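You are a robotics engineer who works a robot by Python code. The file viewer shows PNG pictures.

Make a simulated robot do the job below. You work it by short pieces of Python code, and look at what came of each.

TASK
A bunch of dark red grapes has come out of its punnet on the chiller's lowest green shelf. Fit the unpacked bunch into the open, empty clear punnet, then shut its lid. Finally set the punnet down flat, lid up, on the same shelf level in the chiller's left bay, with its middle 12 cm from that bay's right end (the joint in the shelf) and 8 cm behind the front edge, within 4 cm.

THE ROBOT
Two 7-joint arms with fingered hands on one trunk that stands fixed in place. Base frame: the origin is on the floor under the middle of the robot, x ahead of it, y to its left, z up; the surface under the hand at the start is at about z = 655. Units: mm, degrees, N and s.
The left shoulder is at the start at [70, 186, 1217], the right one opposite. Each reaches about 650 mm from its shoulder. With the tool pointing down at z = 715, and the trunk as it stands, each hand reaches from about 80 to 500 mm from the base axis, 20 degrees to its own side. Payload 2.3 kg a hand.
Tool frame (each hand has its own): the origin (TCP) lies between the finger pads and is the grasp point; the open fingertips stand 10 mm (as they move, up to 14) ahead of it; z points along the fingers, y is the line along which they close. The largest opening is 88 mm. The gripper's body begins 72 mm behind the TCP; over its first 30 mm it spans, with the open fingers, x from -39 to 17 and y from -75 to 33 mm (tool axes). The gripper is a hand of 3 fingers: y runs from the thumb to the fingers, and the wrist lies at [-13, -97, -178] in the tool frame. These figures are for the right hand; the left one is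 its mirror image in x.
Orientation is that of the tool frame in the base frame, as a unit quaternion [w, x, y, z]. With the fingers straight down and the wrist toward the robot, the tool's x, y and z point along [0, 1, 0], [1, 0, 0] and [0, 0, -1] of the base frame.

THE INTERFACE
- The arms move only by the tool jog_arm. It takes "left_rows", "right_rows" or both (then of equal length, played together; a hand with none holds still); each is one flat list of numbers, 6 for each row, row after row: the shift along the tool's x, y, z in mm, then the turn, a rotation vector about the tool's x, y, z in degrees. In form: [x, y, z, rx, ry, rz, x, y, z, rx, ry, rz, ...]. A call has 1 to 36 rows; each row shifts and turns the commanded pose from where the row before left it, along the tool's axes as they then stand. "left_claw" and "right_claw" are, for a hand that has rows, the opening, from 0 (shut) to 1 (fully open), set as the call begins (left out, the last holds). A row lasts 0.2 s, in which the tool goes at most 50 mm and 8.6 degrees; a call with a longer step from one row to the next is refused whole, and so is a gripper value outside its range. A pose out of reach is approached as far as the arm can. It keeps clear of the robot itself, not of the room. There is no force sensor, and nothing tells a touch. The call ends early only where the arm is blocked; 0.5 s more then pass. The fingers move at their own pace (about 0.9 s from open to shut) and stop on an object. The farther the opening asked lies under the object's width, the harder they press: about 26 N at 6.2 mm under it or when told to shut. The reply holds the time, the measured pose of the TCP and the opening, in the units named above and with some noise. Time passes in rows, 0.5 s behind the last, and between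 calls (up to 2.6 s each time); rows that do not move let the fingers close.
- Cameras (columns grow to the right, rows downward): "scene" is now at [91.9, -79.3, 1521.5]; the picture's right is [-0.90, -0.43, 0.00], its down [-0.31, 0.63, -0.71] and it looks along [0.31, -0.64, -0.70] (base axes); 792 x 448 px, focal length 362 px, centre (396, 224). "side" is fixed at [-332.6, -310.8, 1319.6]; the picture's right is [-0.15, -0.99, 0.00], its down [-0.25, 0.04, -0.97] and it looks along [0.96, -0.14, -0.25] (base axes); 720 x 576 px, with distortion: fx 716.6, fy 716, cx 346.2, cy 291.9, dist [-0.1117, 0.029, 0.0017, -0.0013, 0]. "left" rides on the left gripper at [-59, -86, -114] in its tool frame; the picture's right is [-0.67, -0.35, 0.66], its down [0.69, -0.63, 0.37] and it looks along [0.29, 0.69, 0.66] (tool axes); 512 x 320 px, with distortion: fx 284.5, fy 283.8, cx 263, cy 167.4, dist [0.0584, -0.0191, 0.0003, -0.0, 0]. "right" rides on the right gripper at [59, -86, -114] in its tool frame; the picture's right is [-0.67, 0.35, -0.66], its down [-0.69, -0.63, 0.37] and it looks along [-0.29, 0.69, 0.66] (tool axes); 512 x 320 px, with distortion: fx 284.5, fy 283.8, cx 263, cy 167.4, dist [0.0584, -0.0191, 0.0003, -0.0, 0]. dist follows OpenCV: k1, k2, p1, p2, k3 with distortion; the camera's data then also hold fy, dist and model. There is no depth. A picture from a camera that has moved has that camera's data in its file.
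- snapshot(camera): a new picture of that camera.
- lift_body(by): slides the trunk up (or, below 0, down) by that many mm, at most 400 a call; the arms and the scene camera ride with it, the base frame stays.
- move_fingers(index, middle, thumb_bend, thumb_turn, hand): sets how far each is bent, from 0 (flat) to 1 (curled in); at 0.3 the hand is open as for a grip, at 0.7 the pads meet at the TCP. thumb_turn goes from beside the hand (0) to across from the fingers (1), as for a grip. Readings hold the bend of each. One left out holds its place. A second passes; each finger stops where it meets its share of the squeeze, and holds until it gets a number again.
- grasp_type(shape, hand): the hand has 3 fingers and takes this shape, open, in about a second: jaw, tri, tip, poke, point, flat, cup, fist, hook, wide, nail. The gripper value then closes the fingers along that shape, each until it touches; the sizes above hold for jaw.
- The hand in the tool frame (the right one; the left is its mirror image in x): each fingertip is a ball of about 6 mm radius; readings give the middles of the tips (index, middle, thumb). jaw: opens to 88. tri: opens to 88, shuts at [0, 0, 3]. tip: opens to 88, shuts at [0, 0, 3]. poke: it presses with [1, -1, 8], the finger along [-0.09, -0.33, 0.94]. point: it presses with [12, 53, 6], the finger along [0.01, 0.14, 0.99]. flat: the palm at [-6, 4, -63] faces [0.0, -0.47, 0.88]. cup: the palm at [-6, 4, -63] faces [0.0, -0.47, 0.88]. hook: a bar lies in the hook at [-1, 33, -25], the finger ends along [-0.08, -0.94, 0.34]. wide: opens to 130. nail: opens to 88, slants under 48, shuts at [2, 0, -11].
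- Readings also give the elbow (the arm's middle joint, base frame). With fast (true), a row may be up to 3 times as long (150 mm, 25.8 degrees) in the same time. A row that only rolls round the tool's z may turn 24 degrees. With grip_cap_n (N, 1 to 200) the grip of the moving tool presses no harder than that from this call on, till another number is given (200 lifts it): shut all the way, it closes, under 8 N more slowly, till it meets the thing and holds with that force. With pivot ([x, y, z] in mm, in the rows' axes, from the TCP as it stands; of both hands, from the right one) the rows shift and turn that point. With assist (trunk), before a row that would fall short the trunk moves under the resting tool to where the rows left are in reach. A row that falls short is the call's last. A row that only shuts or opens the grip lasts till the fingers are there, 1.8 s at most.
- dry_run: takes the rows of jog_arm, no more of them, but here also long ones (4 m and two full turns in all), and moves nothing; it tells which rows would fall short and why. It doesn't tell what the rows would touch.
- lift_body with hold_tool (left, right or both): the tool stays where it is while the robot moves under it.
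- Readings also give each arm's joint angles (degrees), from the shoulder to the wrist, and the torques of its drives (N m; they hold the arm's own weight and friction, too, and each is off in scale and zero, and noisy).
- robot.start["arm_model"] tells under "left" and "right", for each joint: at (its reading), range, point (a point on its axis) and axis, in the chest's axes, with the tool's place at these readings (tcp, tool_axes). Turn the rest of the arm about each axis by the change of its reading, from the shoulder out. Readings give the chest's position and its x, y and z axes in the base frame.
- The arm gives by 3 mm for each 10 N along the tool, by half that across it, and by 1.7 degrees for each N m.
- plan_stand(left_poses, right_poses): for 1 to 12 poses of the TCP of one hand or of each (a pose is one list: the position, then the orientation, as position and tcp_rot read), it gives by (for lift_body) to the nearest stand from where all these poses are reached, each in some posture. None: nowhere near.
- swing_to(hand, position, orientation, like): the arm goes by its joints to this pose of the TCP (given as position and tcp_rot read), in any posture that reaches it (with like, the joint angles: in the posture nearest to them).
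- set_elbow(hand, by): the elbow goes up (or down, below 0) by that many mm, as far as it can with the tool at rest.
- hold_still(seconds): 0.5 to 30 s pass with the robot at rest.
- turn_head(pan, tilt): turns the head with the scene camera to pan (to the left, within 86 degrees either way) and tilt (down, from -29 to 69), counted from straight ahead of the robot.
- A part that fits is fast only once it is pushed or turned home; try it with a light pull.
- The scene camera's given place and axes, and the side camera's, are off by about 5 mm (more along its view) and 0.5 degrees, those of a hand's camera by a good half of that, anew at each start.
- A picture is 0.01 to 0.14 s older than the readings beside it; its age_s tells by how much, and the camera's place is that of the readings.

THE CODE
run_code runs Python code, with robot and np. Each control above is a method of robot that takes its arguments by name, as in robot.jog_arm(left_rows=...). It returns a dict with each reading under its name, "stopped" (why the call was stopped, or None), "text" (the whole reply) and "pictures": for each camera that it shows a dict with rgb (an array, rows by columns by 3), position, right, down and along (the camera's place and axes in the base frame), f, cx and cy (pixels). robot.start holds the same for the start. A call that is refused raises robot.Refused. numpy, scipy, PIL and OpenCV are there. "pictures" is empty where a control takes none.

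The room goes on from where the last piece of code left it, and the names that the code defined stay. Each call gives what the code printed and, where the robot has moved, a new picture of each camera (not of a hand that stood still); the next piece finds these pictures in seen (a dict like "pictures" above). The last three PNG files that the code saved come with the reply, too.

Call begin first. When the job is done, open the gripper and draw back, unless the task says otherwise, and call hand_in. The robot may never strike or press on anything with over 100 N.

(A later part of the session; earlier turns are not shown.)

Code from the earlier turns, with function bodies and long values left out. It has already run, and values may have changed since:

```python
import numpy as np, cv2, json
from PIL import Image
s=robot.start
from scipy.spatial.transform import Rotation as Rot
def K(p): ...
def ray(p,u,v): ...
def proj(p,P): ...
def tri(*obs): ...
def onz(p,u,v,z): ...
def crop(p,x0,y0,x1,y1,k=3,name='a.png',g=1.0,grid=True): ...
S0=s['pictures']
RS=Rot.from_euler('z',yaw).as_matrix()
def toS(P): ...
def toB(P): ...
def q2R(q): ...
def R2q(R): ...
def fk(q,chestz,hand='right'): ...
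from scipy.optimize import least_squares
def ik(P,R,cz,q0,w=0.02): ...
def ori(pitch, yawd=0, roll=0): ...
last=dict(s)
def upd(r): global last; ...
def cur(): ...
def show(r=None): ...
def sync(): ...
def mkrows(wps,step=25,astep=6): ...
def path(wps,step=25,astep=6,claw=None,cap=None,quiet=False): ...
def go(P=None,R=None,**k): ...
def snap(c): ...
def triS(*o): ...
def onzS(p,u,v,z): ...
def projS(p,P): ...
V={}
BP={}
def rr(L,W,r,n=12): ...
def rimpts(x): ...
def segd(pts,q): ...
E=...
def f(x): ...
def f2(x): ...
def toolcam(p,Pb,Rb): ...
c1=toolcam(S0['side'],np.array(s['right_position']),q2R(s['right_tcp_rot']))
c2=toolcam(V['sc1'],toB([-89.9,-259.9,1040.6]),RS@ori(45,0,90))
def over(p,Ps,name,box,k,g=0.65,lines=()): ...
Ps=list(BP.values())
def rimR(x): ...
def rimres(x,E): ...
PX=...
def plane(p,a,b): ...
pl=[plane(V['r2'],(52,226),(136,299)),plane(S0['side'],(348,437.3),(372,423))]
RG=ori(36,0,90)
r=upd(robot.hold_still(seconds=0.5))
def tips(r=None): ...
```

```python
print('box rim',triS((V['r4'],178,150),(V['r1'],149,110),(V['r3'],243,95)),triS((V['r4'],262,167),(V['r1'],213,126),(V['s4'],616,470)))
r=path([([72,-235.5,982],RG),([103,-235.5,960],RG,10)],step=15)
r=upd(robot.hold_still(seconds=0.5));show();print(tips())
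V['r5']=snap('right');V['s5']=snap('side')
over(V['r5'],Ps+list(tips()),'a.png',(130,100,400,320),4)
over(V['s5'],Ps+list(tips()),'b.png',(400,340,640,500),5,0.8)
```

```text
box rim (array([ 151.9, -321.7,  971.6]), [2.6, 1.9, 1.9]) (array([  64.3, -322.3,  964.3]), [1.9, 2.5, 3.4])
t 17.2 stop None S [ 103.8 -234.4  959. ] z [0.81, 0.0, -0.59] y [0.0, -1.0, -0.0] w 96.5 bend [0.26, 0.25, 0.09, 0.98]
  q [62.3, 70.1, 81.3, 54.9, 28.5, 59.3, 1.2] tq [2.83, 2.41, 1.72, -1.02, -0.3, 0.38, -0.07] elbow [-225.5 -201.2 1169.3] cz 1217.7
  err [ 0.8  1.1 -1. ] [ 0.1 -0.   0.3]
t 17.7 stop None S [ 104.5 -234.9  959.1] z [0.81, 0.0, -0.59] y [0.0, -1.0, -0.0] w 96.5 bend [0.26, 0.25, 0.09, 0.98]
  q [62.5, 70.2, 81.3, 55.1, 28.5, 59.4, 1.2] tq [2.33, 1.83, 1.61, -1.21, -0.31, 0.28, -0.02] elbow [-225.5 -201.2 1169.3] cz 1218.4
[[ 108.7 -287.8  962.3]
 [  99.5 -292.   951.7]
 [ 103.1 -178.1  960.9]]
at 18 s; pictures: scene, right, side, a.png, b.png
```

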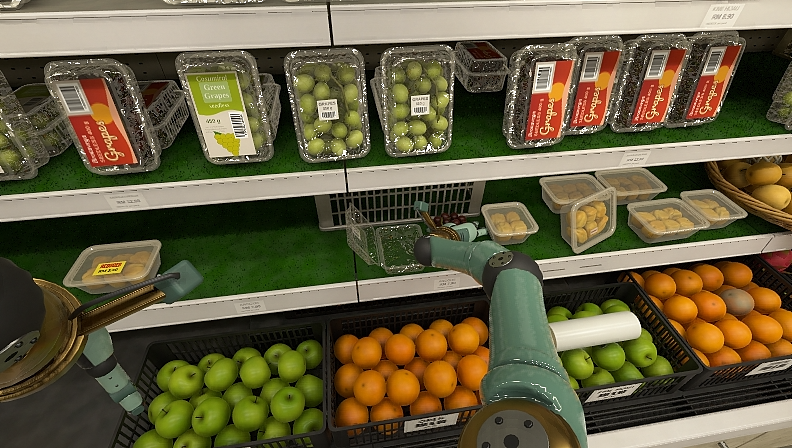

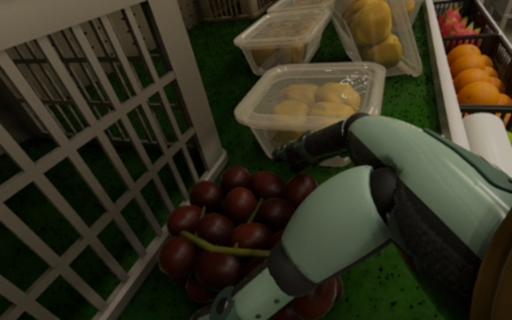

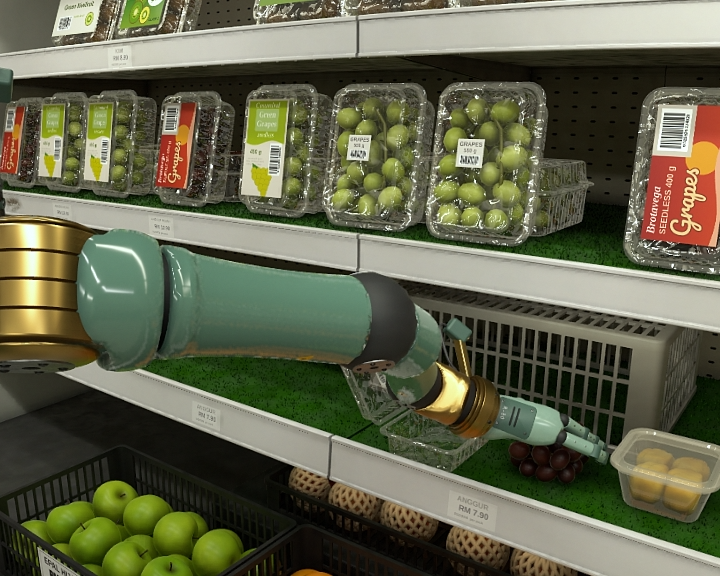

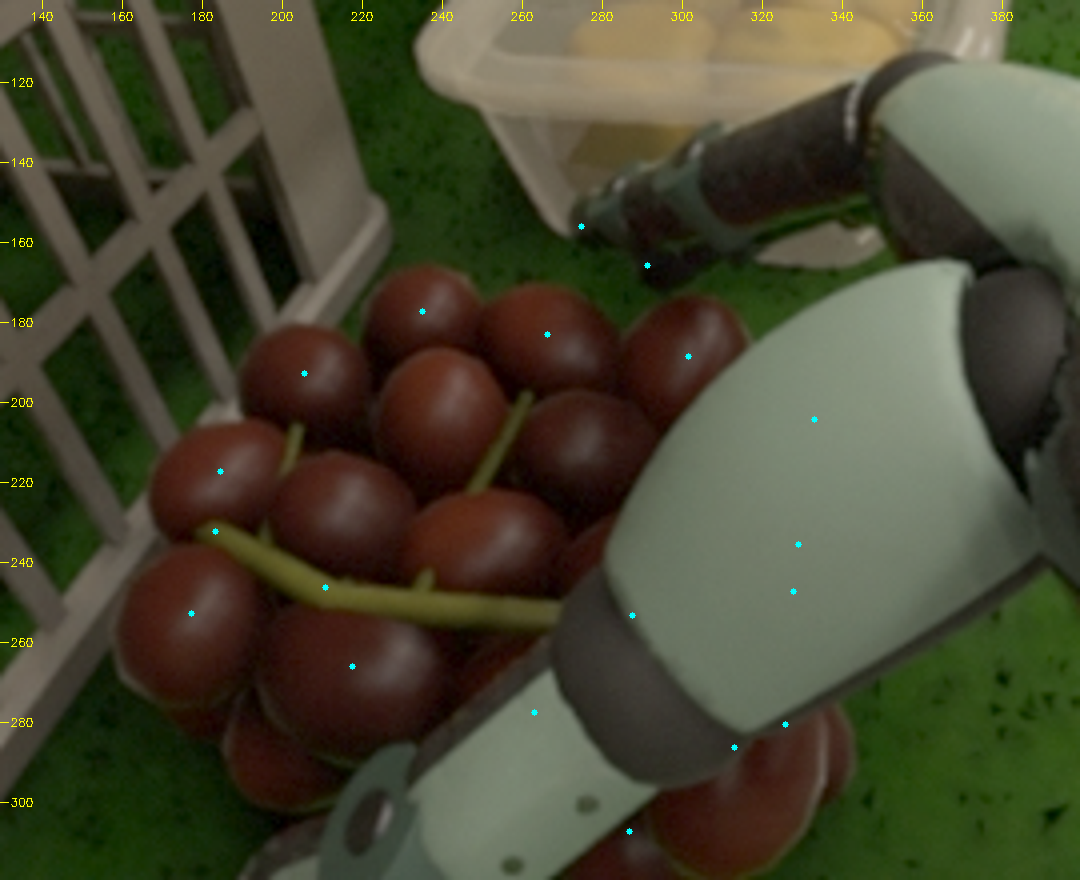

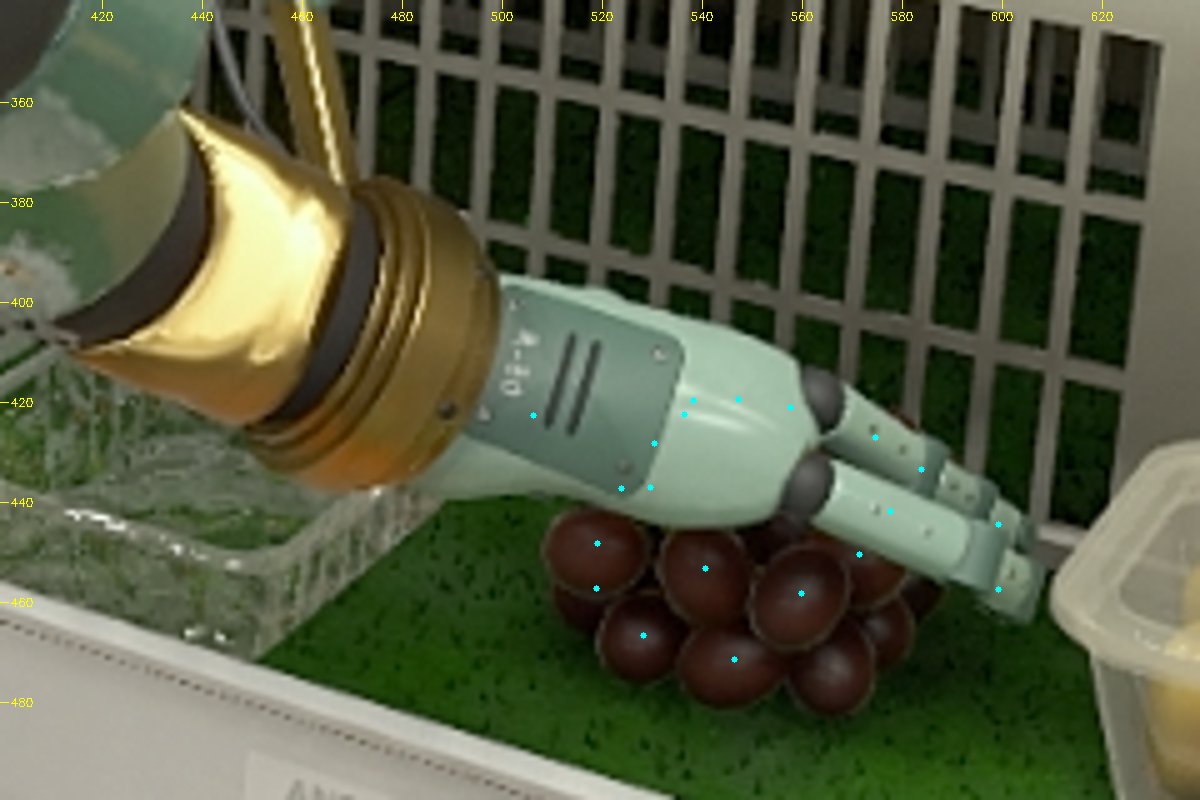

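```python
r=go([102.5,-236,958],RG,quiet=True)
r=upd(robot.grasp_type(shape='jaw',hand='right'));show();print(tips())
r=upd(robot.jog_arm(right_rows=[0]*6,right_claw=0,grip_cap_n=7));show();print(tips())
r=upd(robot.hold_still(seconds=1));show();print(tips())
V['r6']=snap('right');V['s6']=snap('side')
over(V['r6'],Ps+list(tips()),'a.png',(130,100,400,320),4)
over(V['s6'],Ps+list(tips()),'b.png',(400,340,640,500),5,0.8)
```

```text
err [0.7 0.3 0.7] [ 0.1 -0.   0.3]
t 19.2 stop None S [ 103.3 -235.6  958.6] z [0.81, 0.0, -0.59] y [0.0, -1.0, -0.0] w 81.6 bend [0.32, 0.3, 0.35, 0.97]
  q [62.2, 70.2, 81.2, 55.3, 28.3, 59.4, 1.7] tq [2.55, 2.01, 1.59, -1.16, -0.31, 0.28, -0.02] elbow [-225.5 -201.2 1169.3] cz 1218.4
[[ 107.9 -282.2  959.9]
 [ 100.9 -285.4  949.5]
 [ 103.5 -185.8  957.8]]
t 20.1 stop None S [ 103.4 -236.1  958.5] z [0.81, 0.0, -0.59] y [0.0, -1.0, -0.0] w 77.7 bend [0.33, 0.39, 0.34, 0.98]
  q [62.2, 70.2, 81.2, 55.3, 28.4, 59.4, 1.6] tq [2.67, 1.88, 1.74, -0.59, -0.32, 0.07, 0.01] elbow [-225.5 -201.2 1169.3] cz 1218.3
[[ 108.6 -282.2  960.8]
 [ 100.8 -276.3  949.7]
 [ 104.4 -188.8  958.1]]
t 21.1 stop None S [ 103.2 -235.4  958.2] z [0.81, 0.01, -0.59] y [0.01, -1.0, -0.0] w 76.3 bend [0.35, 0.39, 0.35, 0.98]
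  q [62.1, 70.0, 81.1, 55.1, 28.4, 59.3, 1.7] tq [2.45, 2.06, 1.61, -0.99, -0.25, 0.19, -0.01] elbow [-225.5 -201.2 1169.3] cz 1218.4
[[ 110.9 -277.3  958.8]
 [ 100.7 -275.6  949.4]
 [ 105.  -193.1  956.6]]
at 21 s; pictures: scene, right, side, a.png, b.png
```

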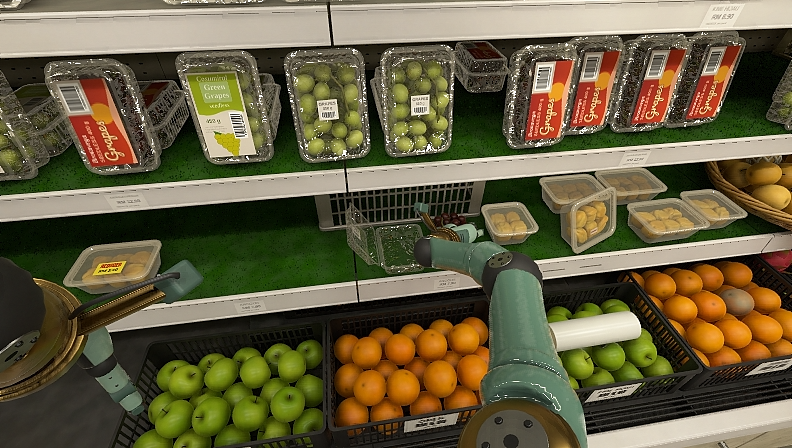

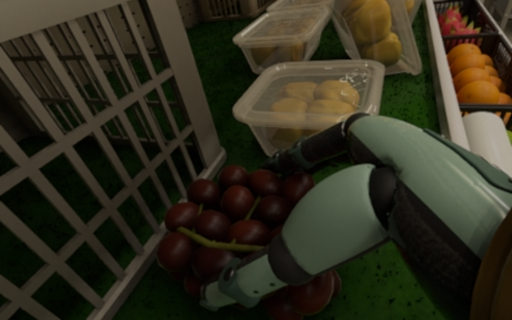

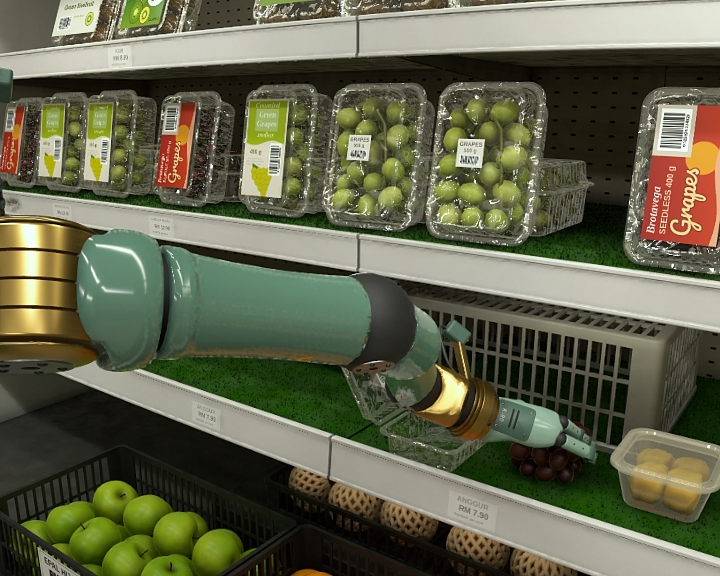

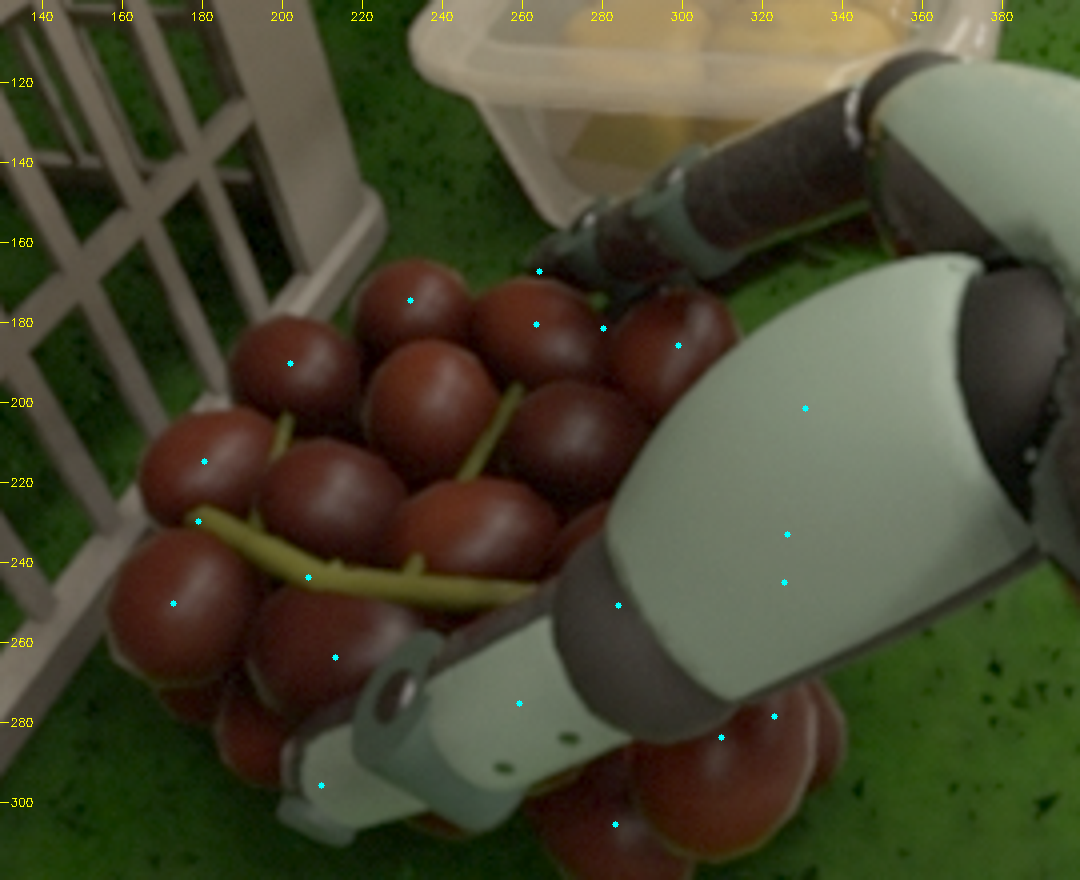

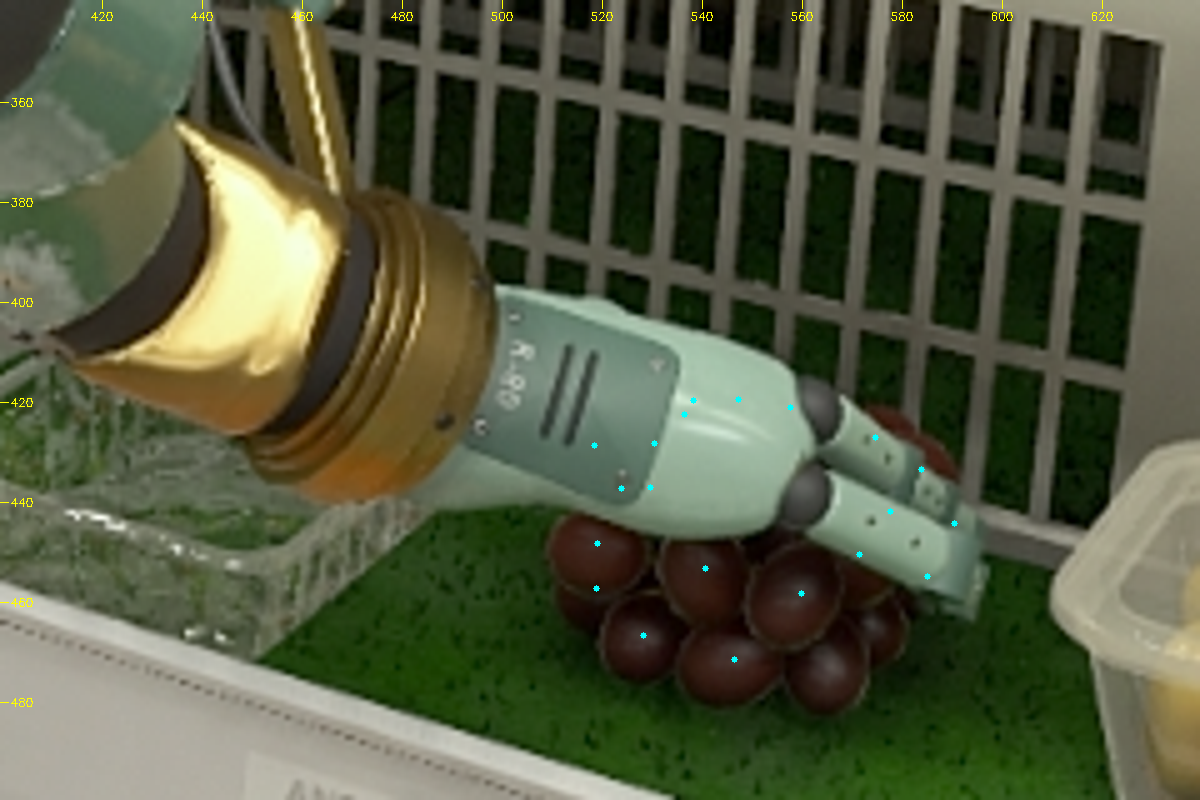

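```python
Pg,Rg=cur()
BT={k:(v-Pg)@Rg for k,v in BP.items()}
def bunchnow():
    P,R=cur();return [R@v+P for v in BT.values()]
r=upd(robot.hold_still(seconds=0.5));print(r['right_gripper_width'])
r=go([101,-236,973],RG,step=5)
r=upd(robot.hold_still(seconds=0.7));show();print(tips())
V['r7']=snap('right');V['s7']=snap('side')
over(V['r7'],bunchnow()+list(tips()),'a.png',(130,100,400,320),4)
over(V['s7'],bunchnow()+list(tips()),'b.png',(400,340,640,500),5,0.8)
```

```text
76.2
t 22.7 stop None S [ 101.3 -235.2  971.5] z [0.81, 0.0, -0.59] y [0.0, -1.0, -0.0] w 75.0 bend [0.38, 0.39, 0.35, 0.98]
  q [65.0, 73.5, 81.5, 60.7, 27.9, 62.4, 0.0] tq [2.78, 1.9, 2.22, -1.43, -0.52, 0.39, 0.05] elbow [-224.9 -213.  1174.3] cz 1218.5
  err [ 0.3  0.8 -1.5] [ 0.1 -0.   0.3]
t 23.4 stop None S [ 101.2 -235.1  971.4] z [0.81, 0.0, -0.59] y [0.0, -1.0, -0.0] w 75.0 bend [0.38, 0.39, 0.35, 0.98]
  q [64.9, 73.5, 81.5, 60.7, 27.9, 62.4, 0.1] tq [2.73, 1.81, 2.21, -1.43, -0.49, 0.37, 0.04] elbow [-224.9 -213.  1174.3] cz 1218.5
[[ 108.6 -275.3  972.5]
 [  97.5 -274.8  961.3]
 [ 103.5 -194.1  969.9]]
at 23 s; pictures: scene, right, side, a.png, b.png
```

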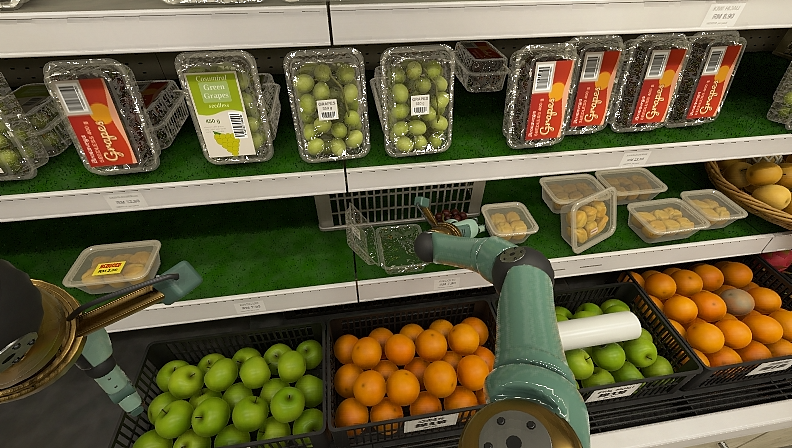

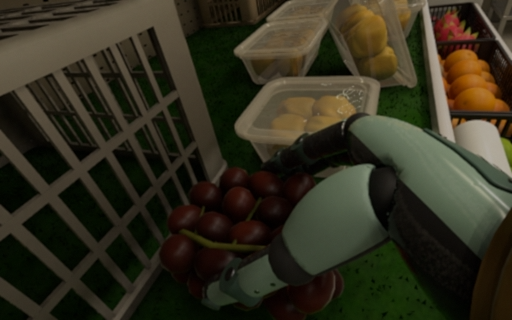

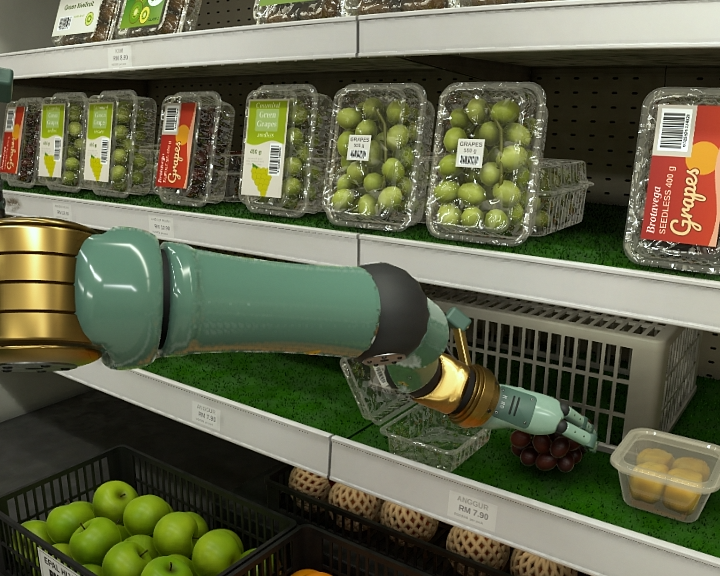

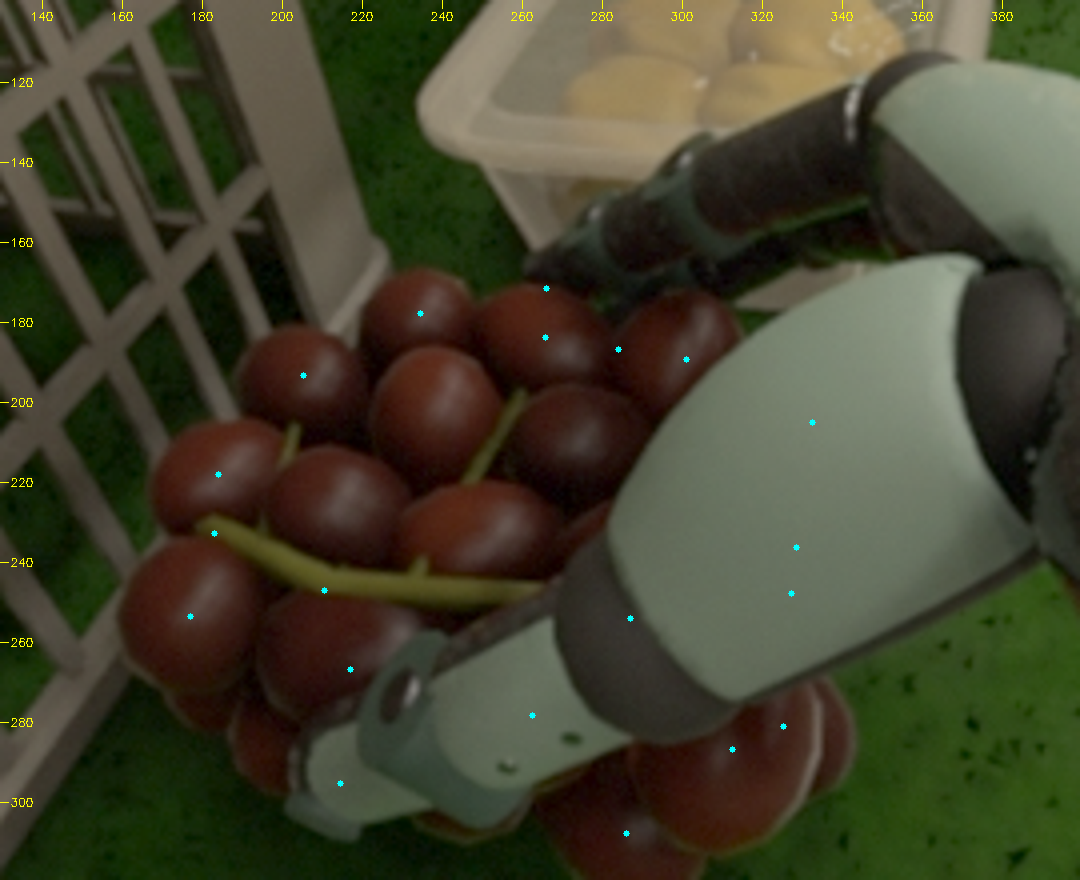

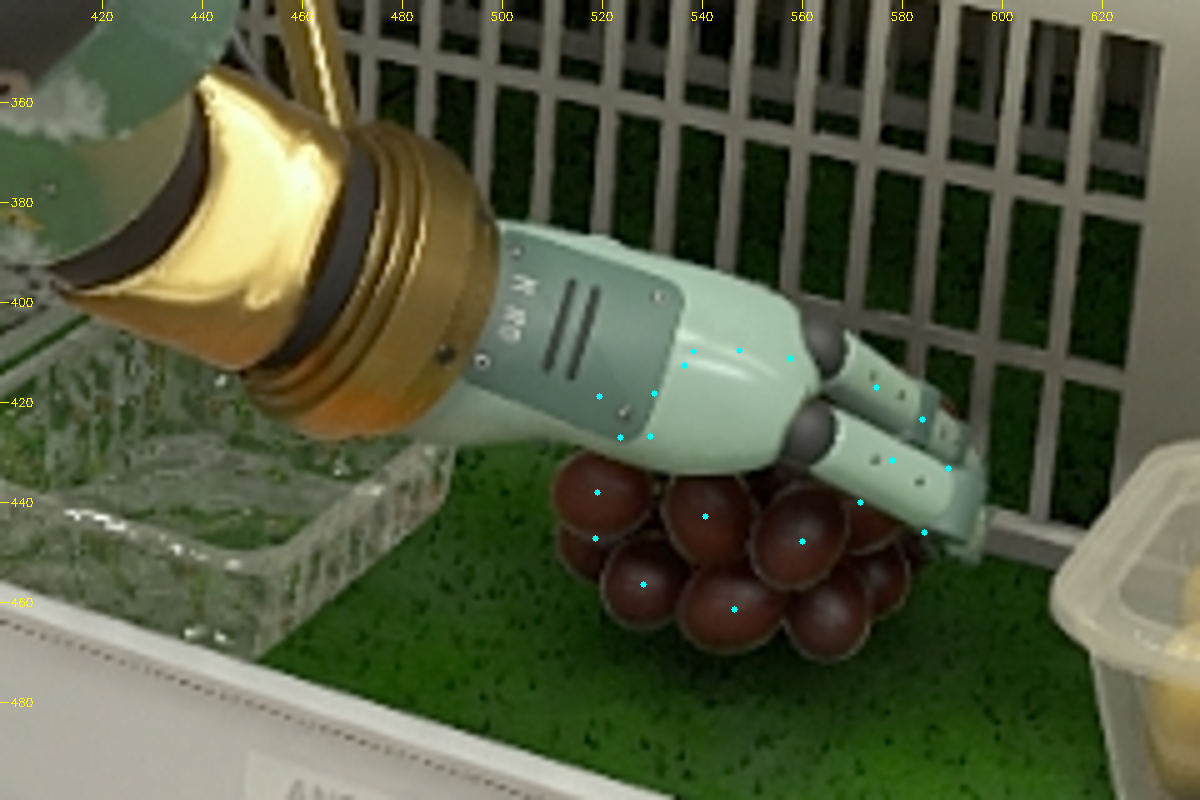

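```python
r=path([([69,-236,976],RG,10),([69,-236,1001],RG,8),([69,-135,1001],RG,12)])
r=upd(robot.hold_still(seconds=0.7));show();print(tips())
V['r8']=snap('right');V['s8']=snap('side');V['sc8']=snap('scene')
over(V['r8'],bunchnow()+list(tips()),'a.png',(60,100,400,320),4,0.55,lines=[rimpts(PX)])
over(V['s8'],bunchnow()+list(tips()),'b.png',(300,280,560,500),5,0.8,lines=[rimpts(PX)])
over(V['sc8'],[],'c.png',(320,160,480,290),7,0.8,lines=[rimpts(PX)])
```

```text
t 27.9 stop None S [  68.2 -134.7  998.9] z [0.81, 0.0, -0.59] y [0.0, -1.0, -0.0] w 71.9 bend [0.39, 0.4, 0.37, 0.99]
  q [73.0, 67.8, 82.5, 77.7, 27.5, 86.5, 2.1] tq [3.66, 1.38, 2.7, -0.53, -0.57, 0.45, 0.06] elbow [-215.9 -184.9 1184.4] cz 1217.2
  err [-0.8  0.3 -2.1] [ 0.1 -0.   0.3]
t 28.6 stop None S [  68.1 -135.   999. ] z [0.81, 0.0, -0.59] y [0.0, -1.0, -0.0] w 71.9 bend [0.39, 0.4, 0.37, 0.99]
  q [73.0, 67.8, 82.5, 77.8, 27.5, 86.5, 2.1] tq [3.48, 1.0, 2.7, -0.78, -0.58, 0.44, 0.04] elbow [-215.9 -184.9 1184.4] cz 1217.2
[[  74.6 -173.6  999.5]
 [  65.7 -174.   990.9]
 [  69.7  -92.9  997. ]]
at 29 s; pictures: scene, right, side, a.png, b.png, c.png
```

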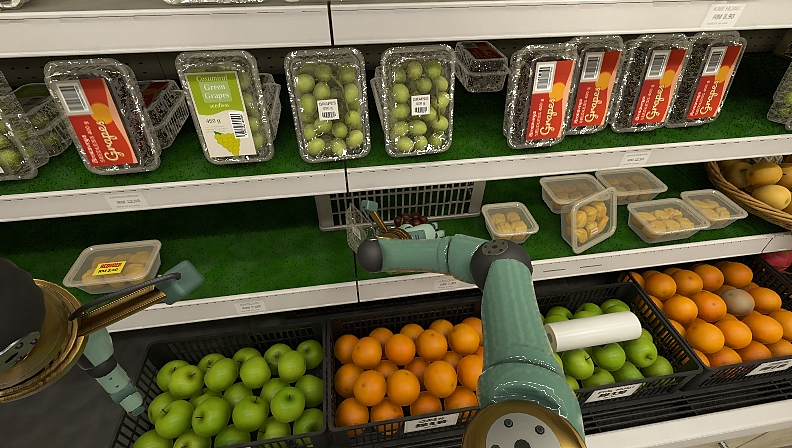

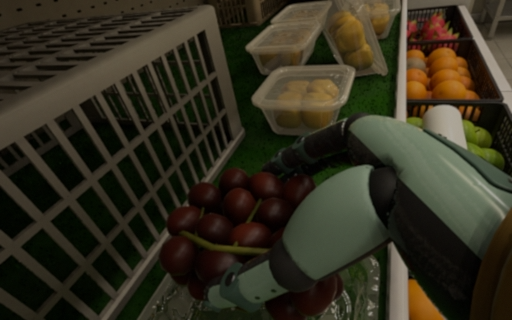

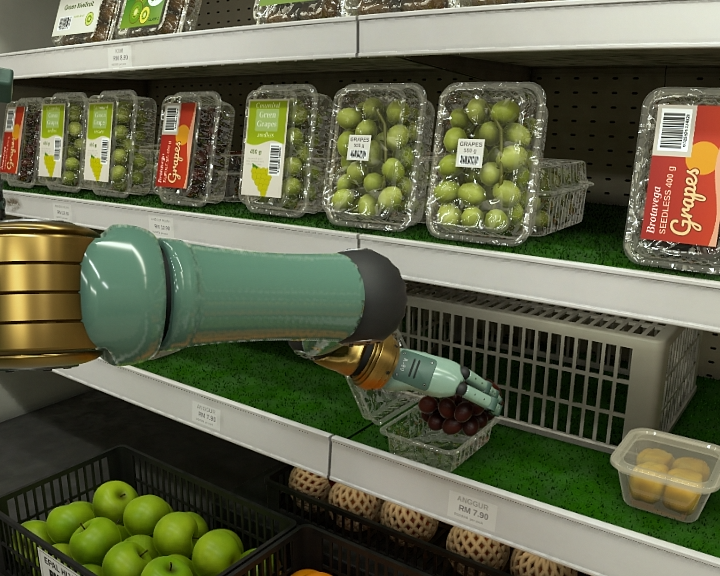

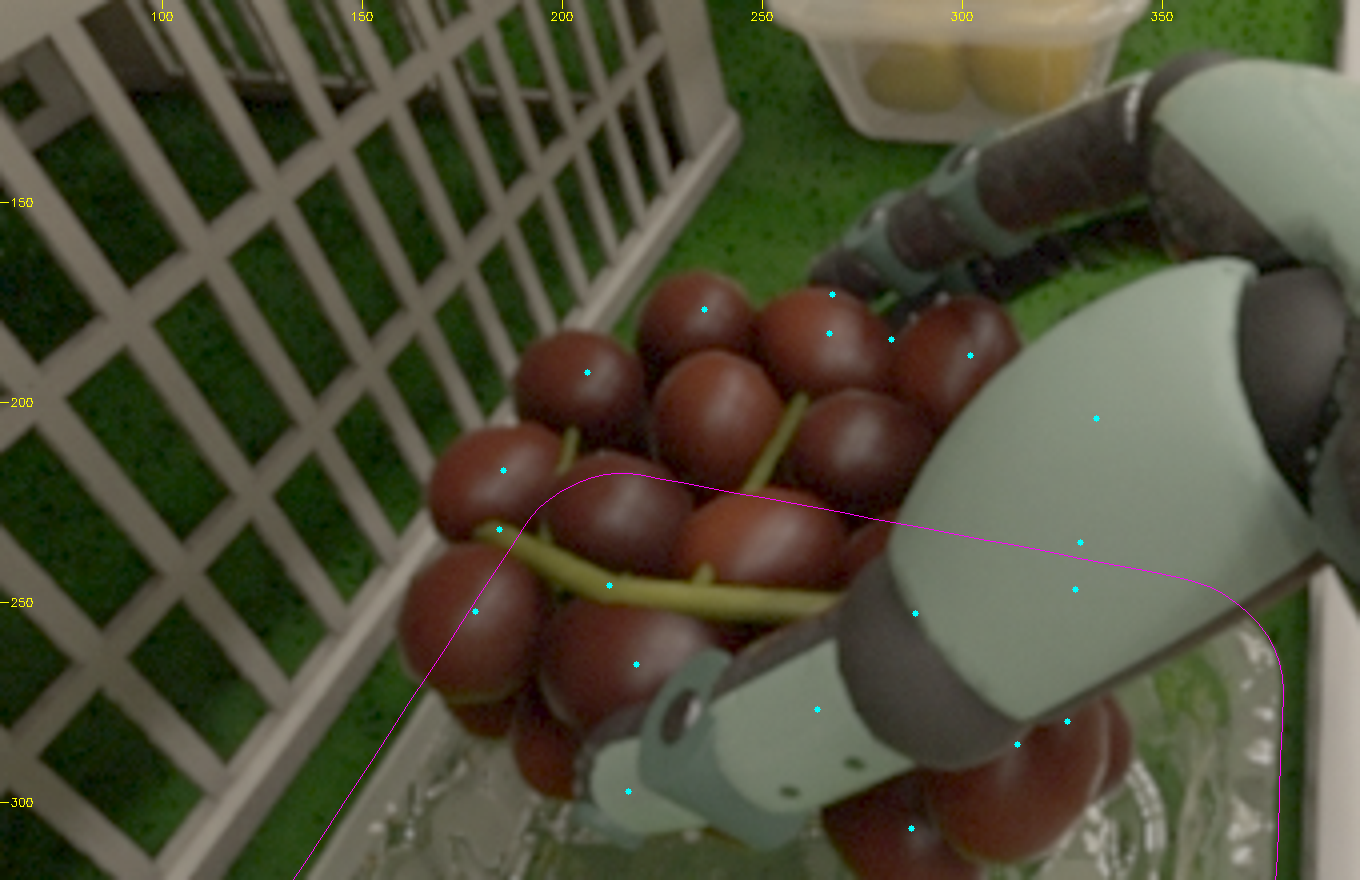

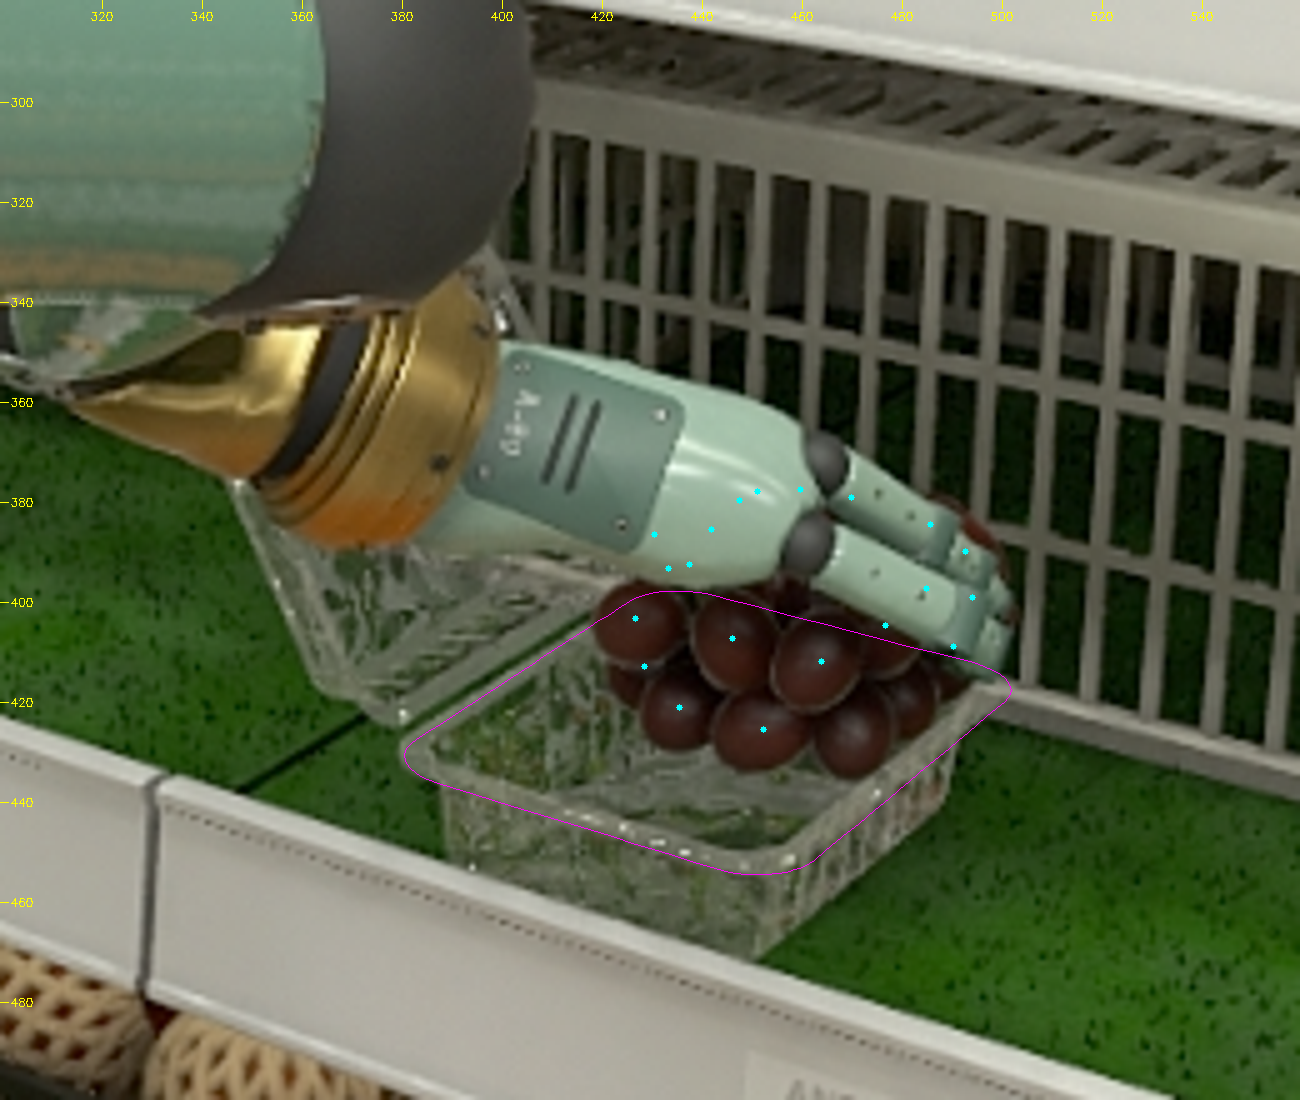

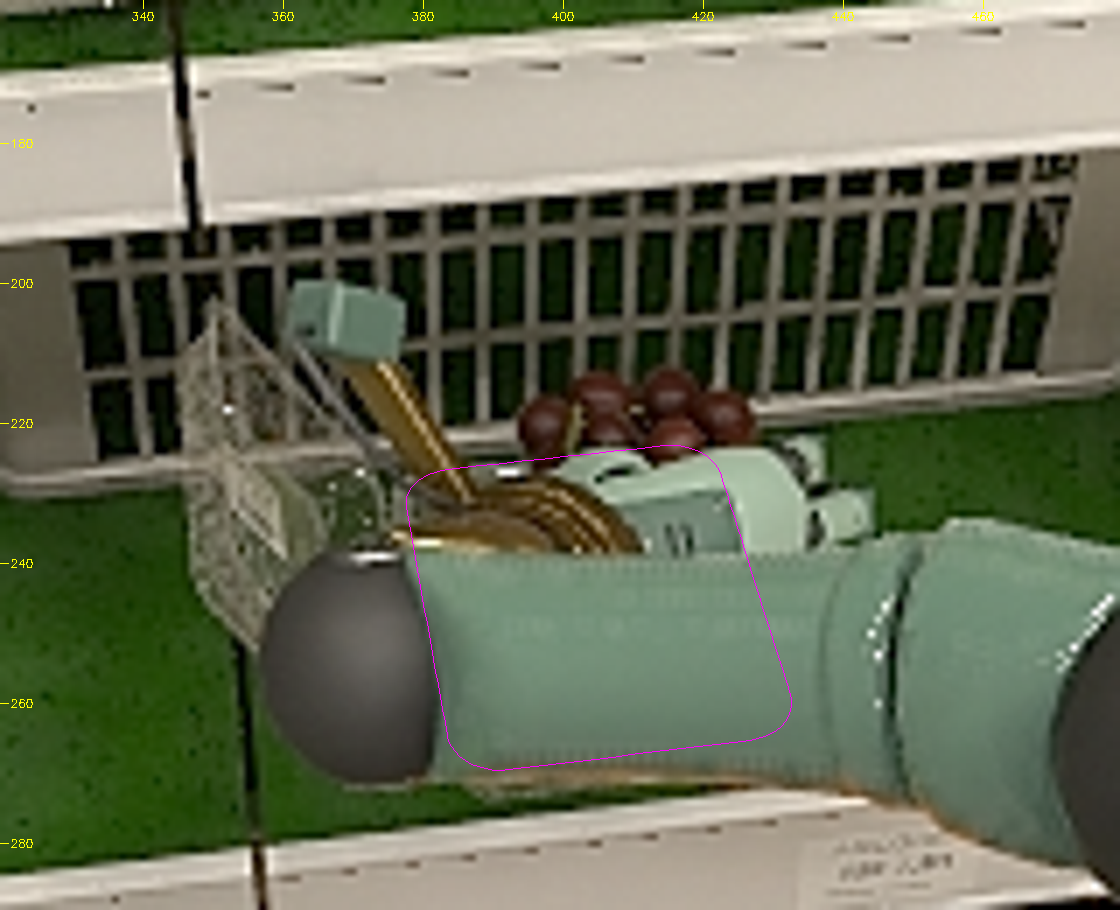

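```python
r=path([([68,-113.5,1001],RG,8),([68,-113.5,981],RG,5)])
r=upd(robot.hold_still(seconds=0.5));show();print(tips())
V['r9']=snap('right');V['s9']=snap('side')
over(V['r9'],bunchnow()+list(tips()),'a.png',(100,120,420,320),4,0.55,lines=[rimpts(PX)])
over(V['s9'],bunchnow()+list(tips()),'b.png',(320,320,520,490),6,0.8,lines=[rimpts(PX)])
```

```text
t 30.4 stop None S [  68.1 -112.1  981.2] z [0.81, 0.0, -0.59] y [0.0, -1.0, -0.0] w 71.8 bend [0.39, 0.4, 0.37, 0.98]
  q [71.2, 61.5, 81.6, 72.2, 28.0, 86.1, 4.8] tq [3.61, 1.13, 2.39, -0.54, -0.56, 0.59, 0.09] elbow [-213.4 -166.1 1172.7] cz 1217.2
  err [0.1 1.4 0.2] [ 0.1 -0.   0.3]
t 30.9 stop None S [  67.9 -112.1  981.4] z [0.81, 0.0, -0.59] y [0.0, -1.0, -0.0] w 71.8 bend [0.39, 0.4, 0.37, 0.98]
  q [71.2, 61.5, 81.6, 72.3, 28.1, 86.1, 4.7] tq [3.95, 1.08, 2.43, -0.85, -0.56, 0.52, 0.03] elbow [-213.4 -166.1 1172.7] cz 1217.2
[[  74.4 -150.7  981.9]
 [  65.7 -151.4  972.2]
 [  70.5  -69.5  979.7]]
at 31 s; pictures: scene, right, side, a.png, b.png
```

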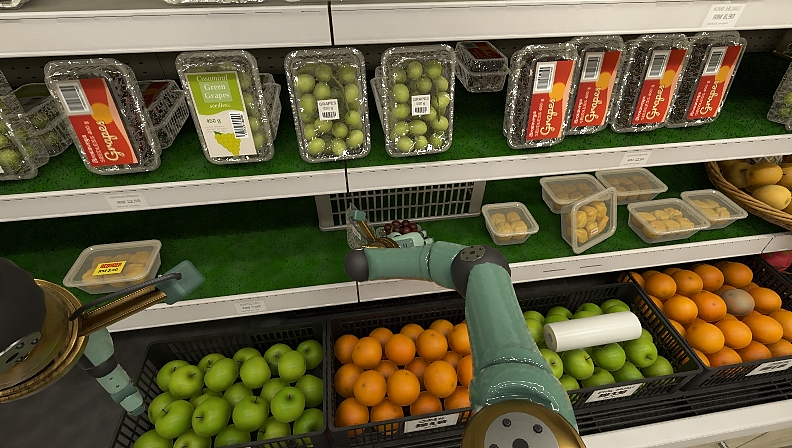

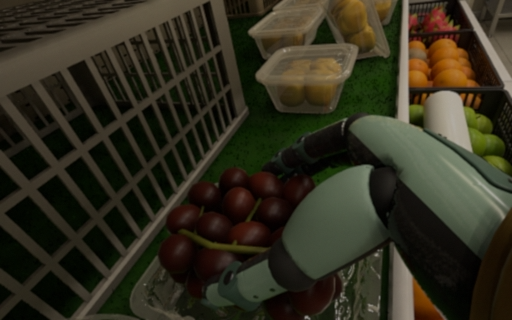

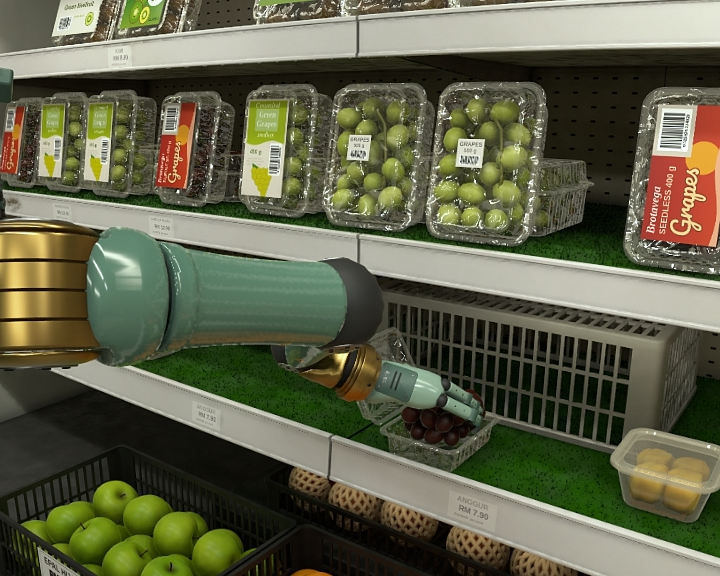

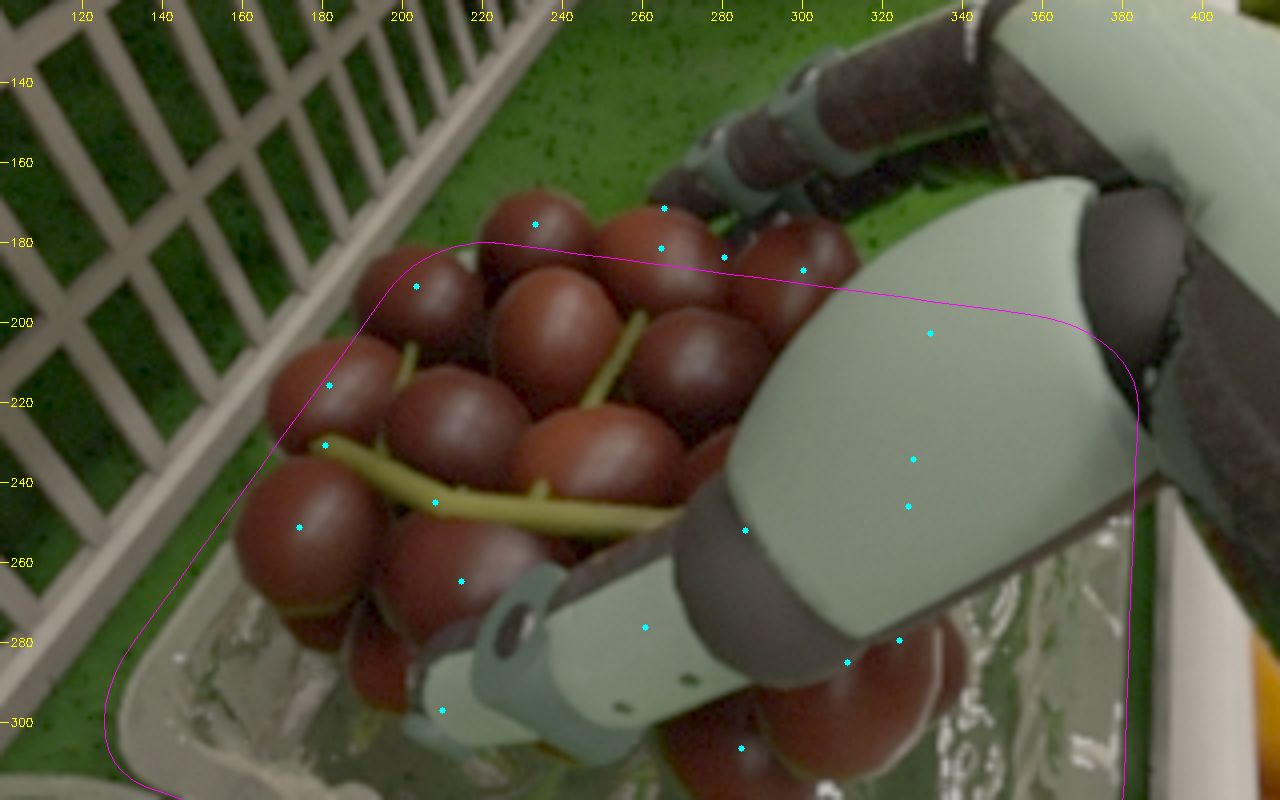

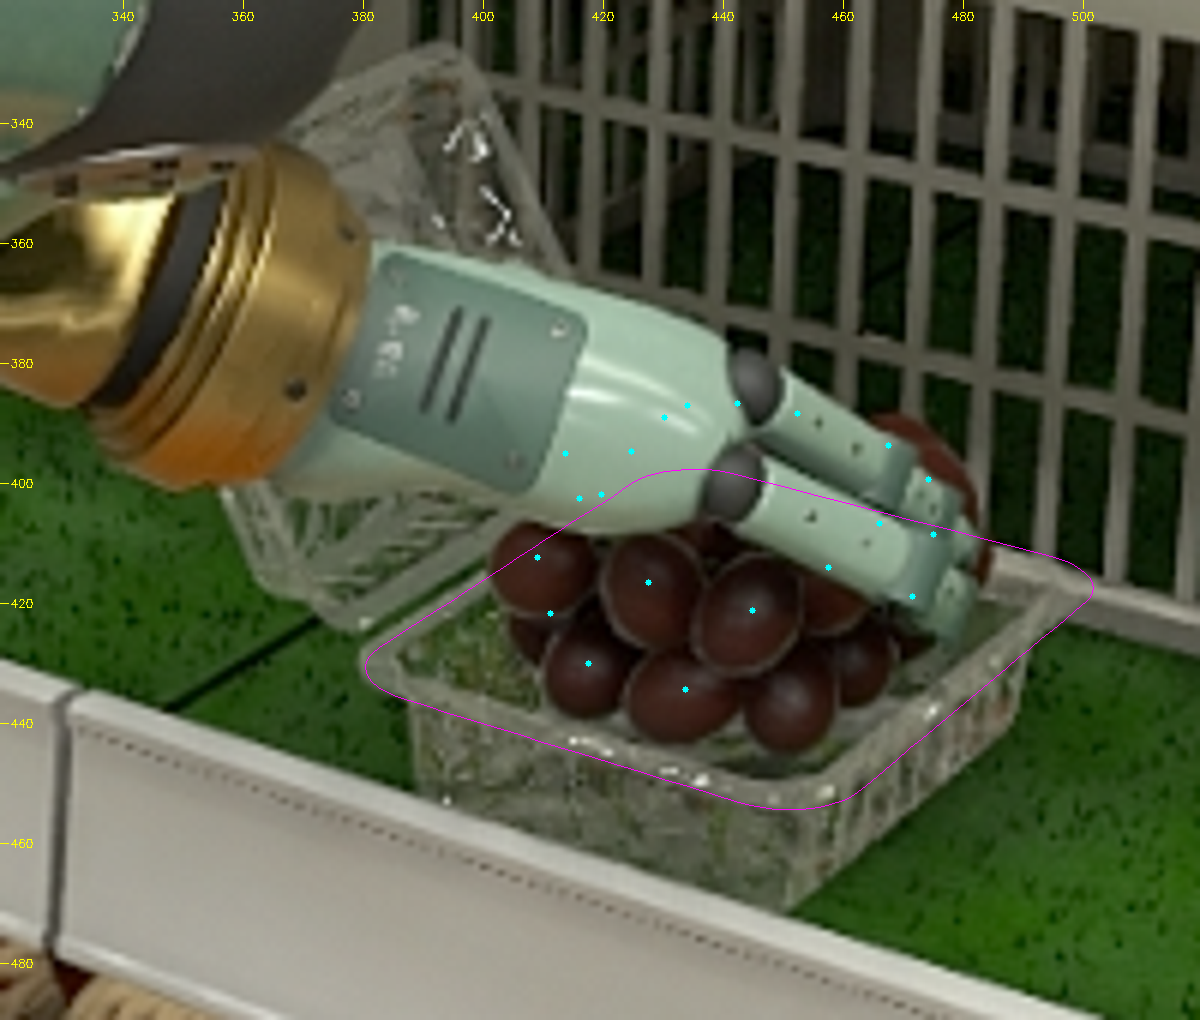

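```python
r=path([([67.5,-114.5,968],RG,3.5)])
r=upd(robot.hold_still(seconds=0.5));show();print(tips())
V['r10']=snap('right');V['s10']=snap('side')
over(V['r10'],bunchnow()+list(tips()),'a.png',(100,120,420,320),4,0.55,lines=[rimpts(PX)])
over(V['s10'],bunchnow()+list(tips()),'b.png',(320,320,520,490),6,0.8,lines=[rimpts(PX)])
```

```text
t 31.9 stop None S [  65.6 -112.6  970.1] z [0.81, 0.0, -0.59] y [0.0, -1.0, 0.0] w 71.4 bend [0.39, 0.4, 0.37, 0.99]
  q [69.4, 60.0, 80.9, 69.9, 27.9, 84.3, 6.3] tq [2.49, 1.04, 1.51, -0.83, 0.04, 0.18, 0.0] elbow [-211.6 -159.4 1168.5] cz 1219.7
  err [-1.9  1.9  2.1] [-0.1 -0.1  0.2]
t 32.4 stop None S [  65.7 -113.   969.9] z [0.81, 0.0, -0.59] y [0.0, -1.0, 0.01] w 71.3 bend [0.39, 0.4, 0.37, 0.99]
  q [69.4, 60.0, 80.9, 69.6, 28.0, 84.2, 6.2] tq [2.54, 0.91, 1.59, -0.99, 0.08, 0.09, -0.01] elbow [-211.6 -159.4 1168.5] cz 1219.6
[[  72.8 -151.   972.8]
 [  62.8 -152.3  961.9]
 [  68.3  -70.5  967.9]]
at 32 s; pictures: scene, right, side, a.png, b.png
```

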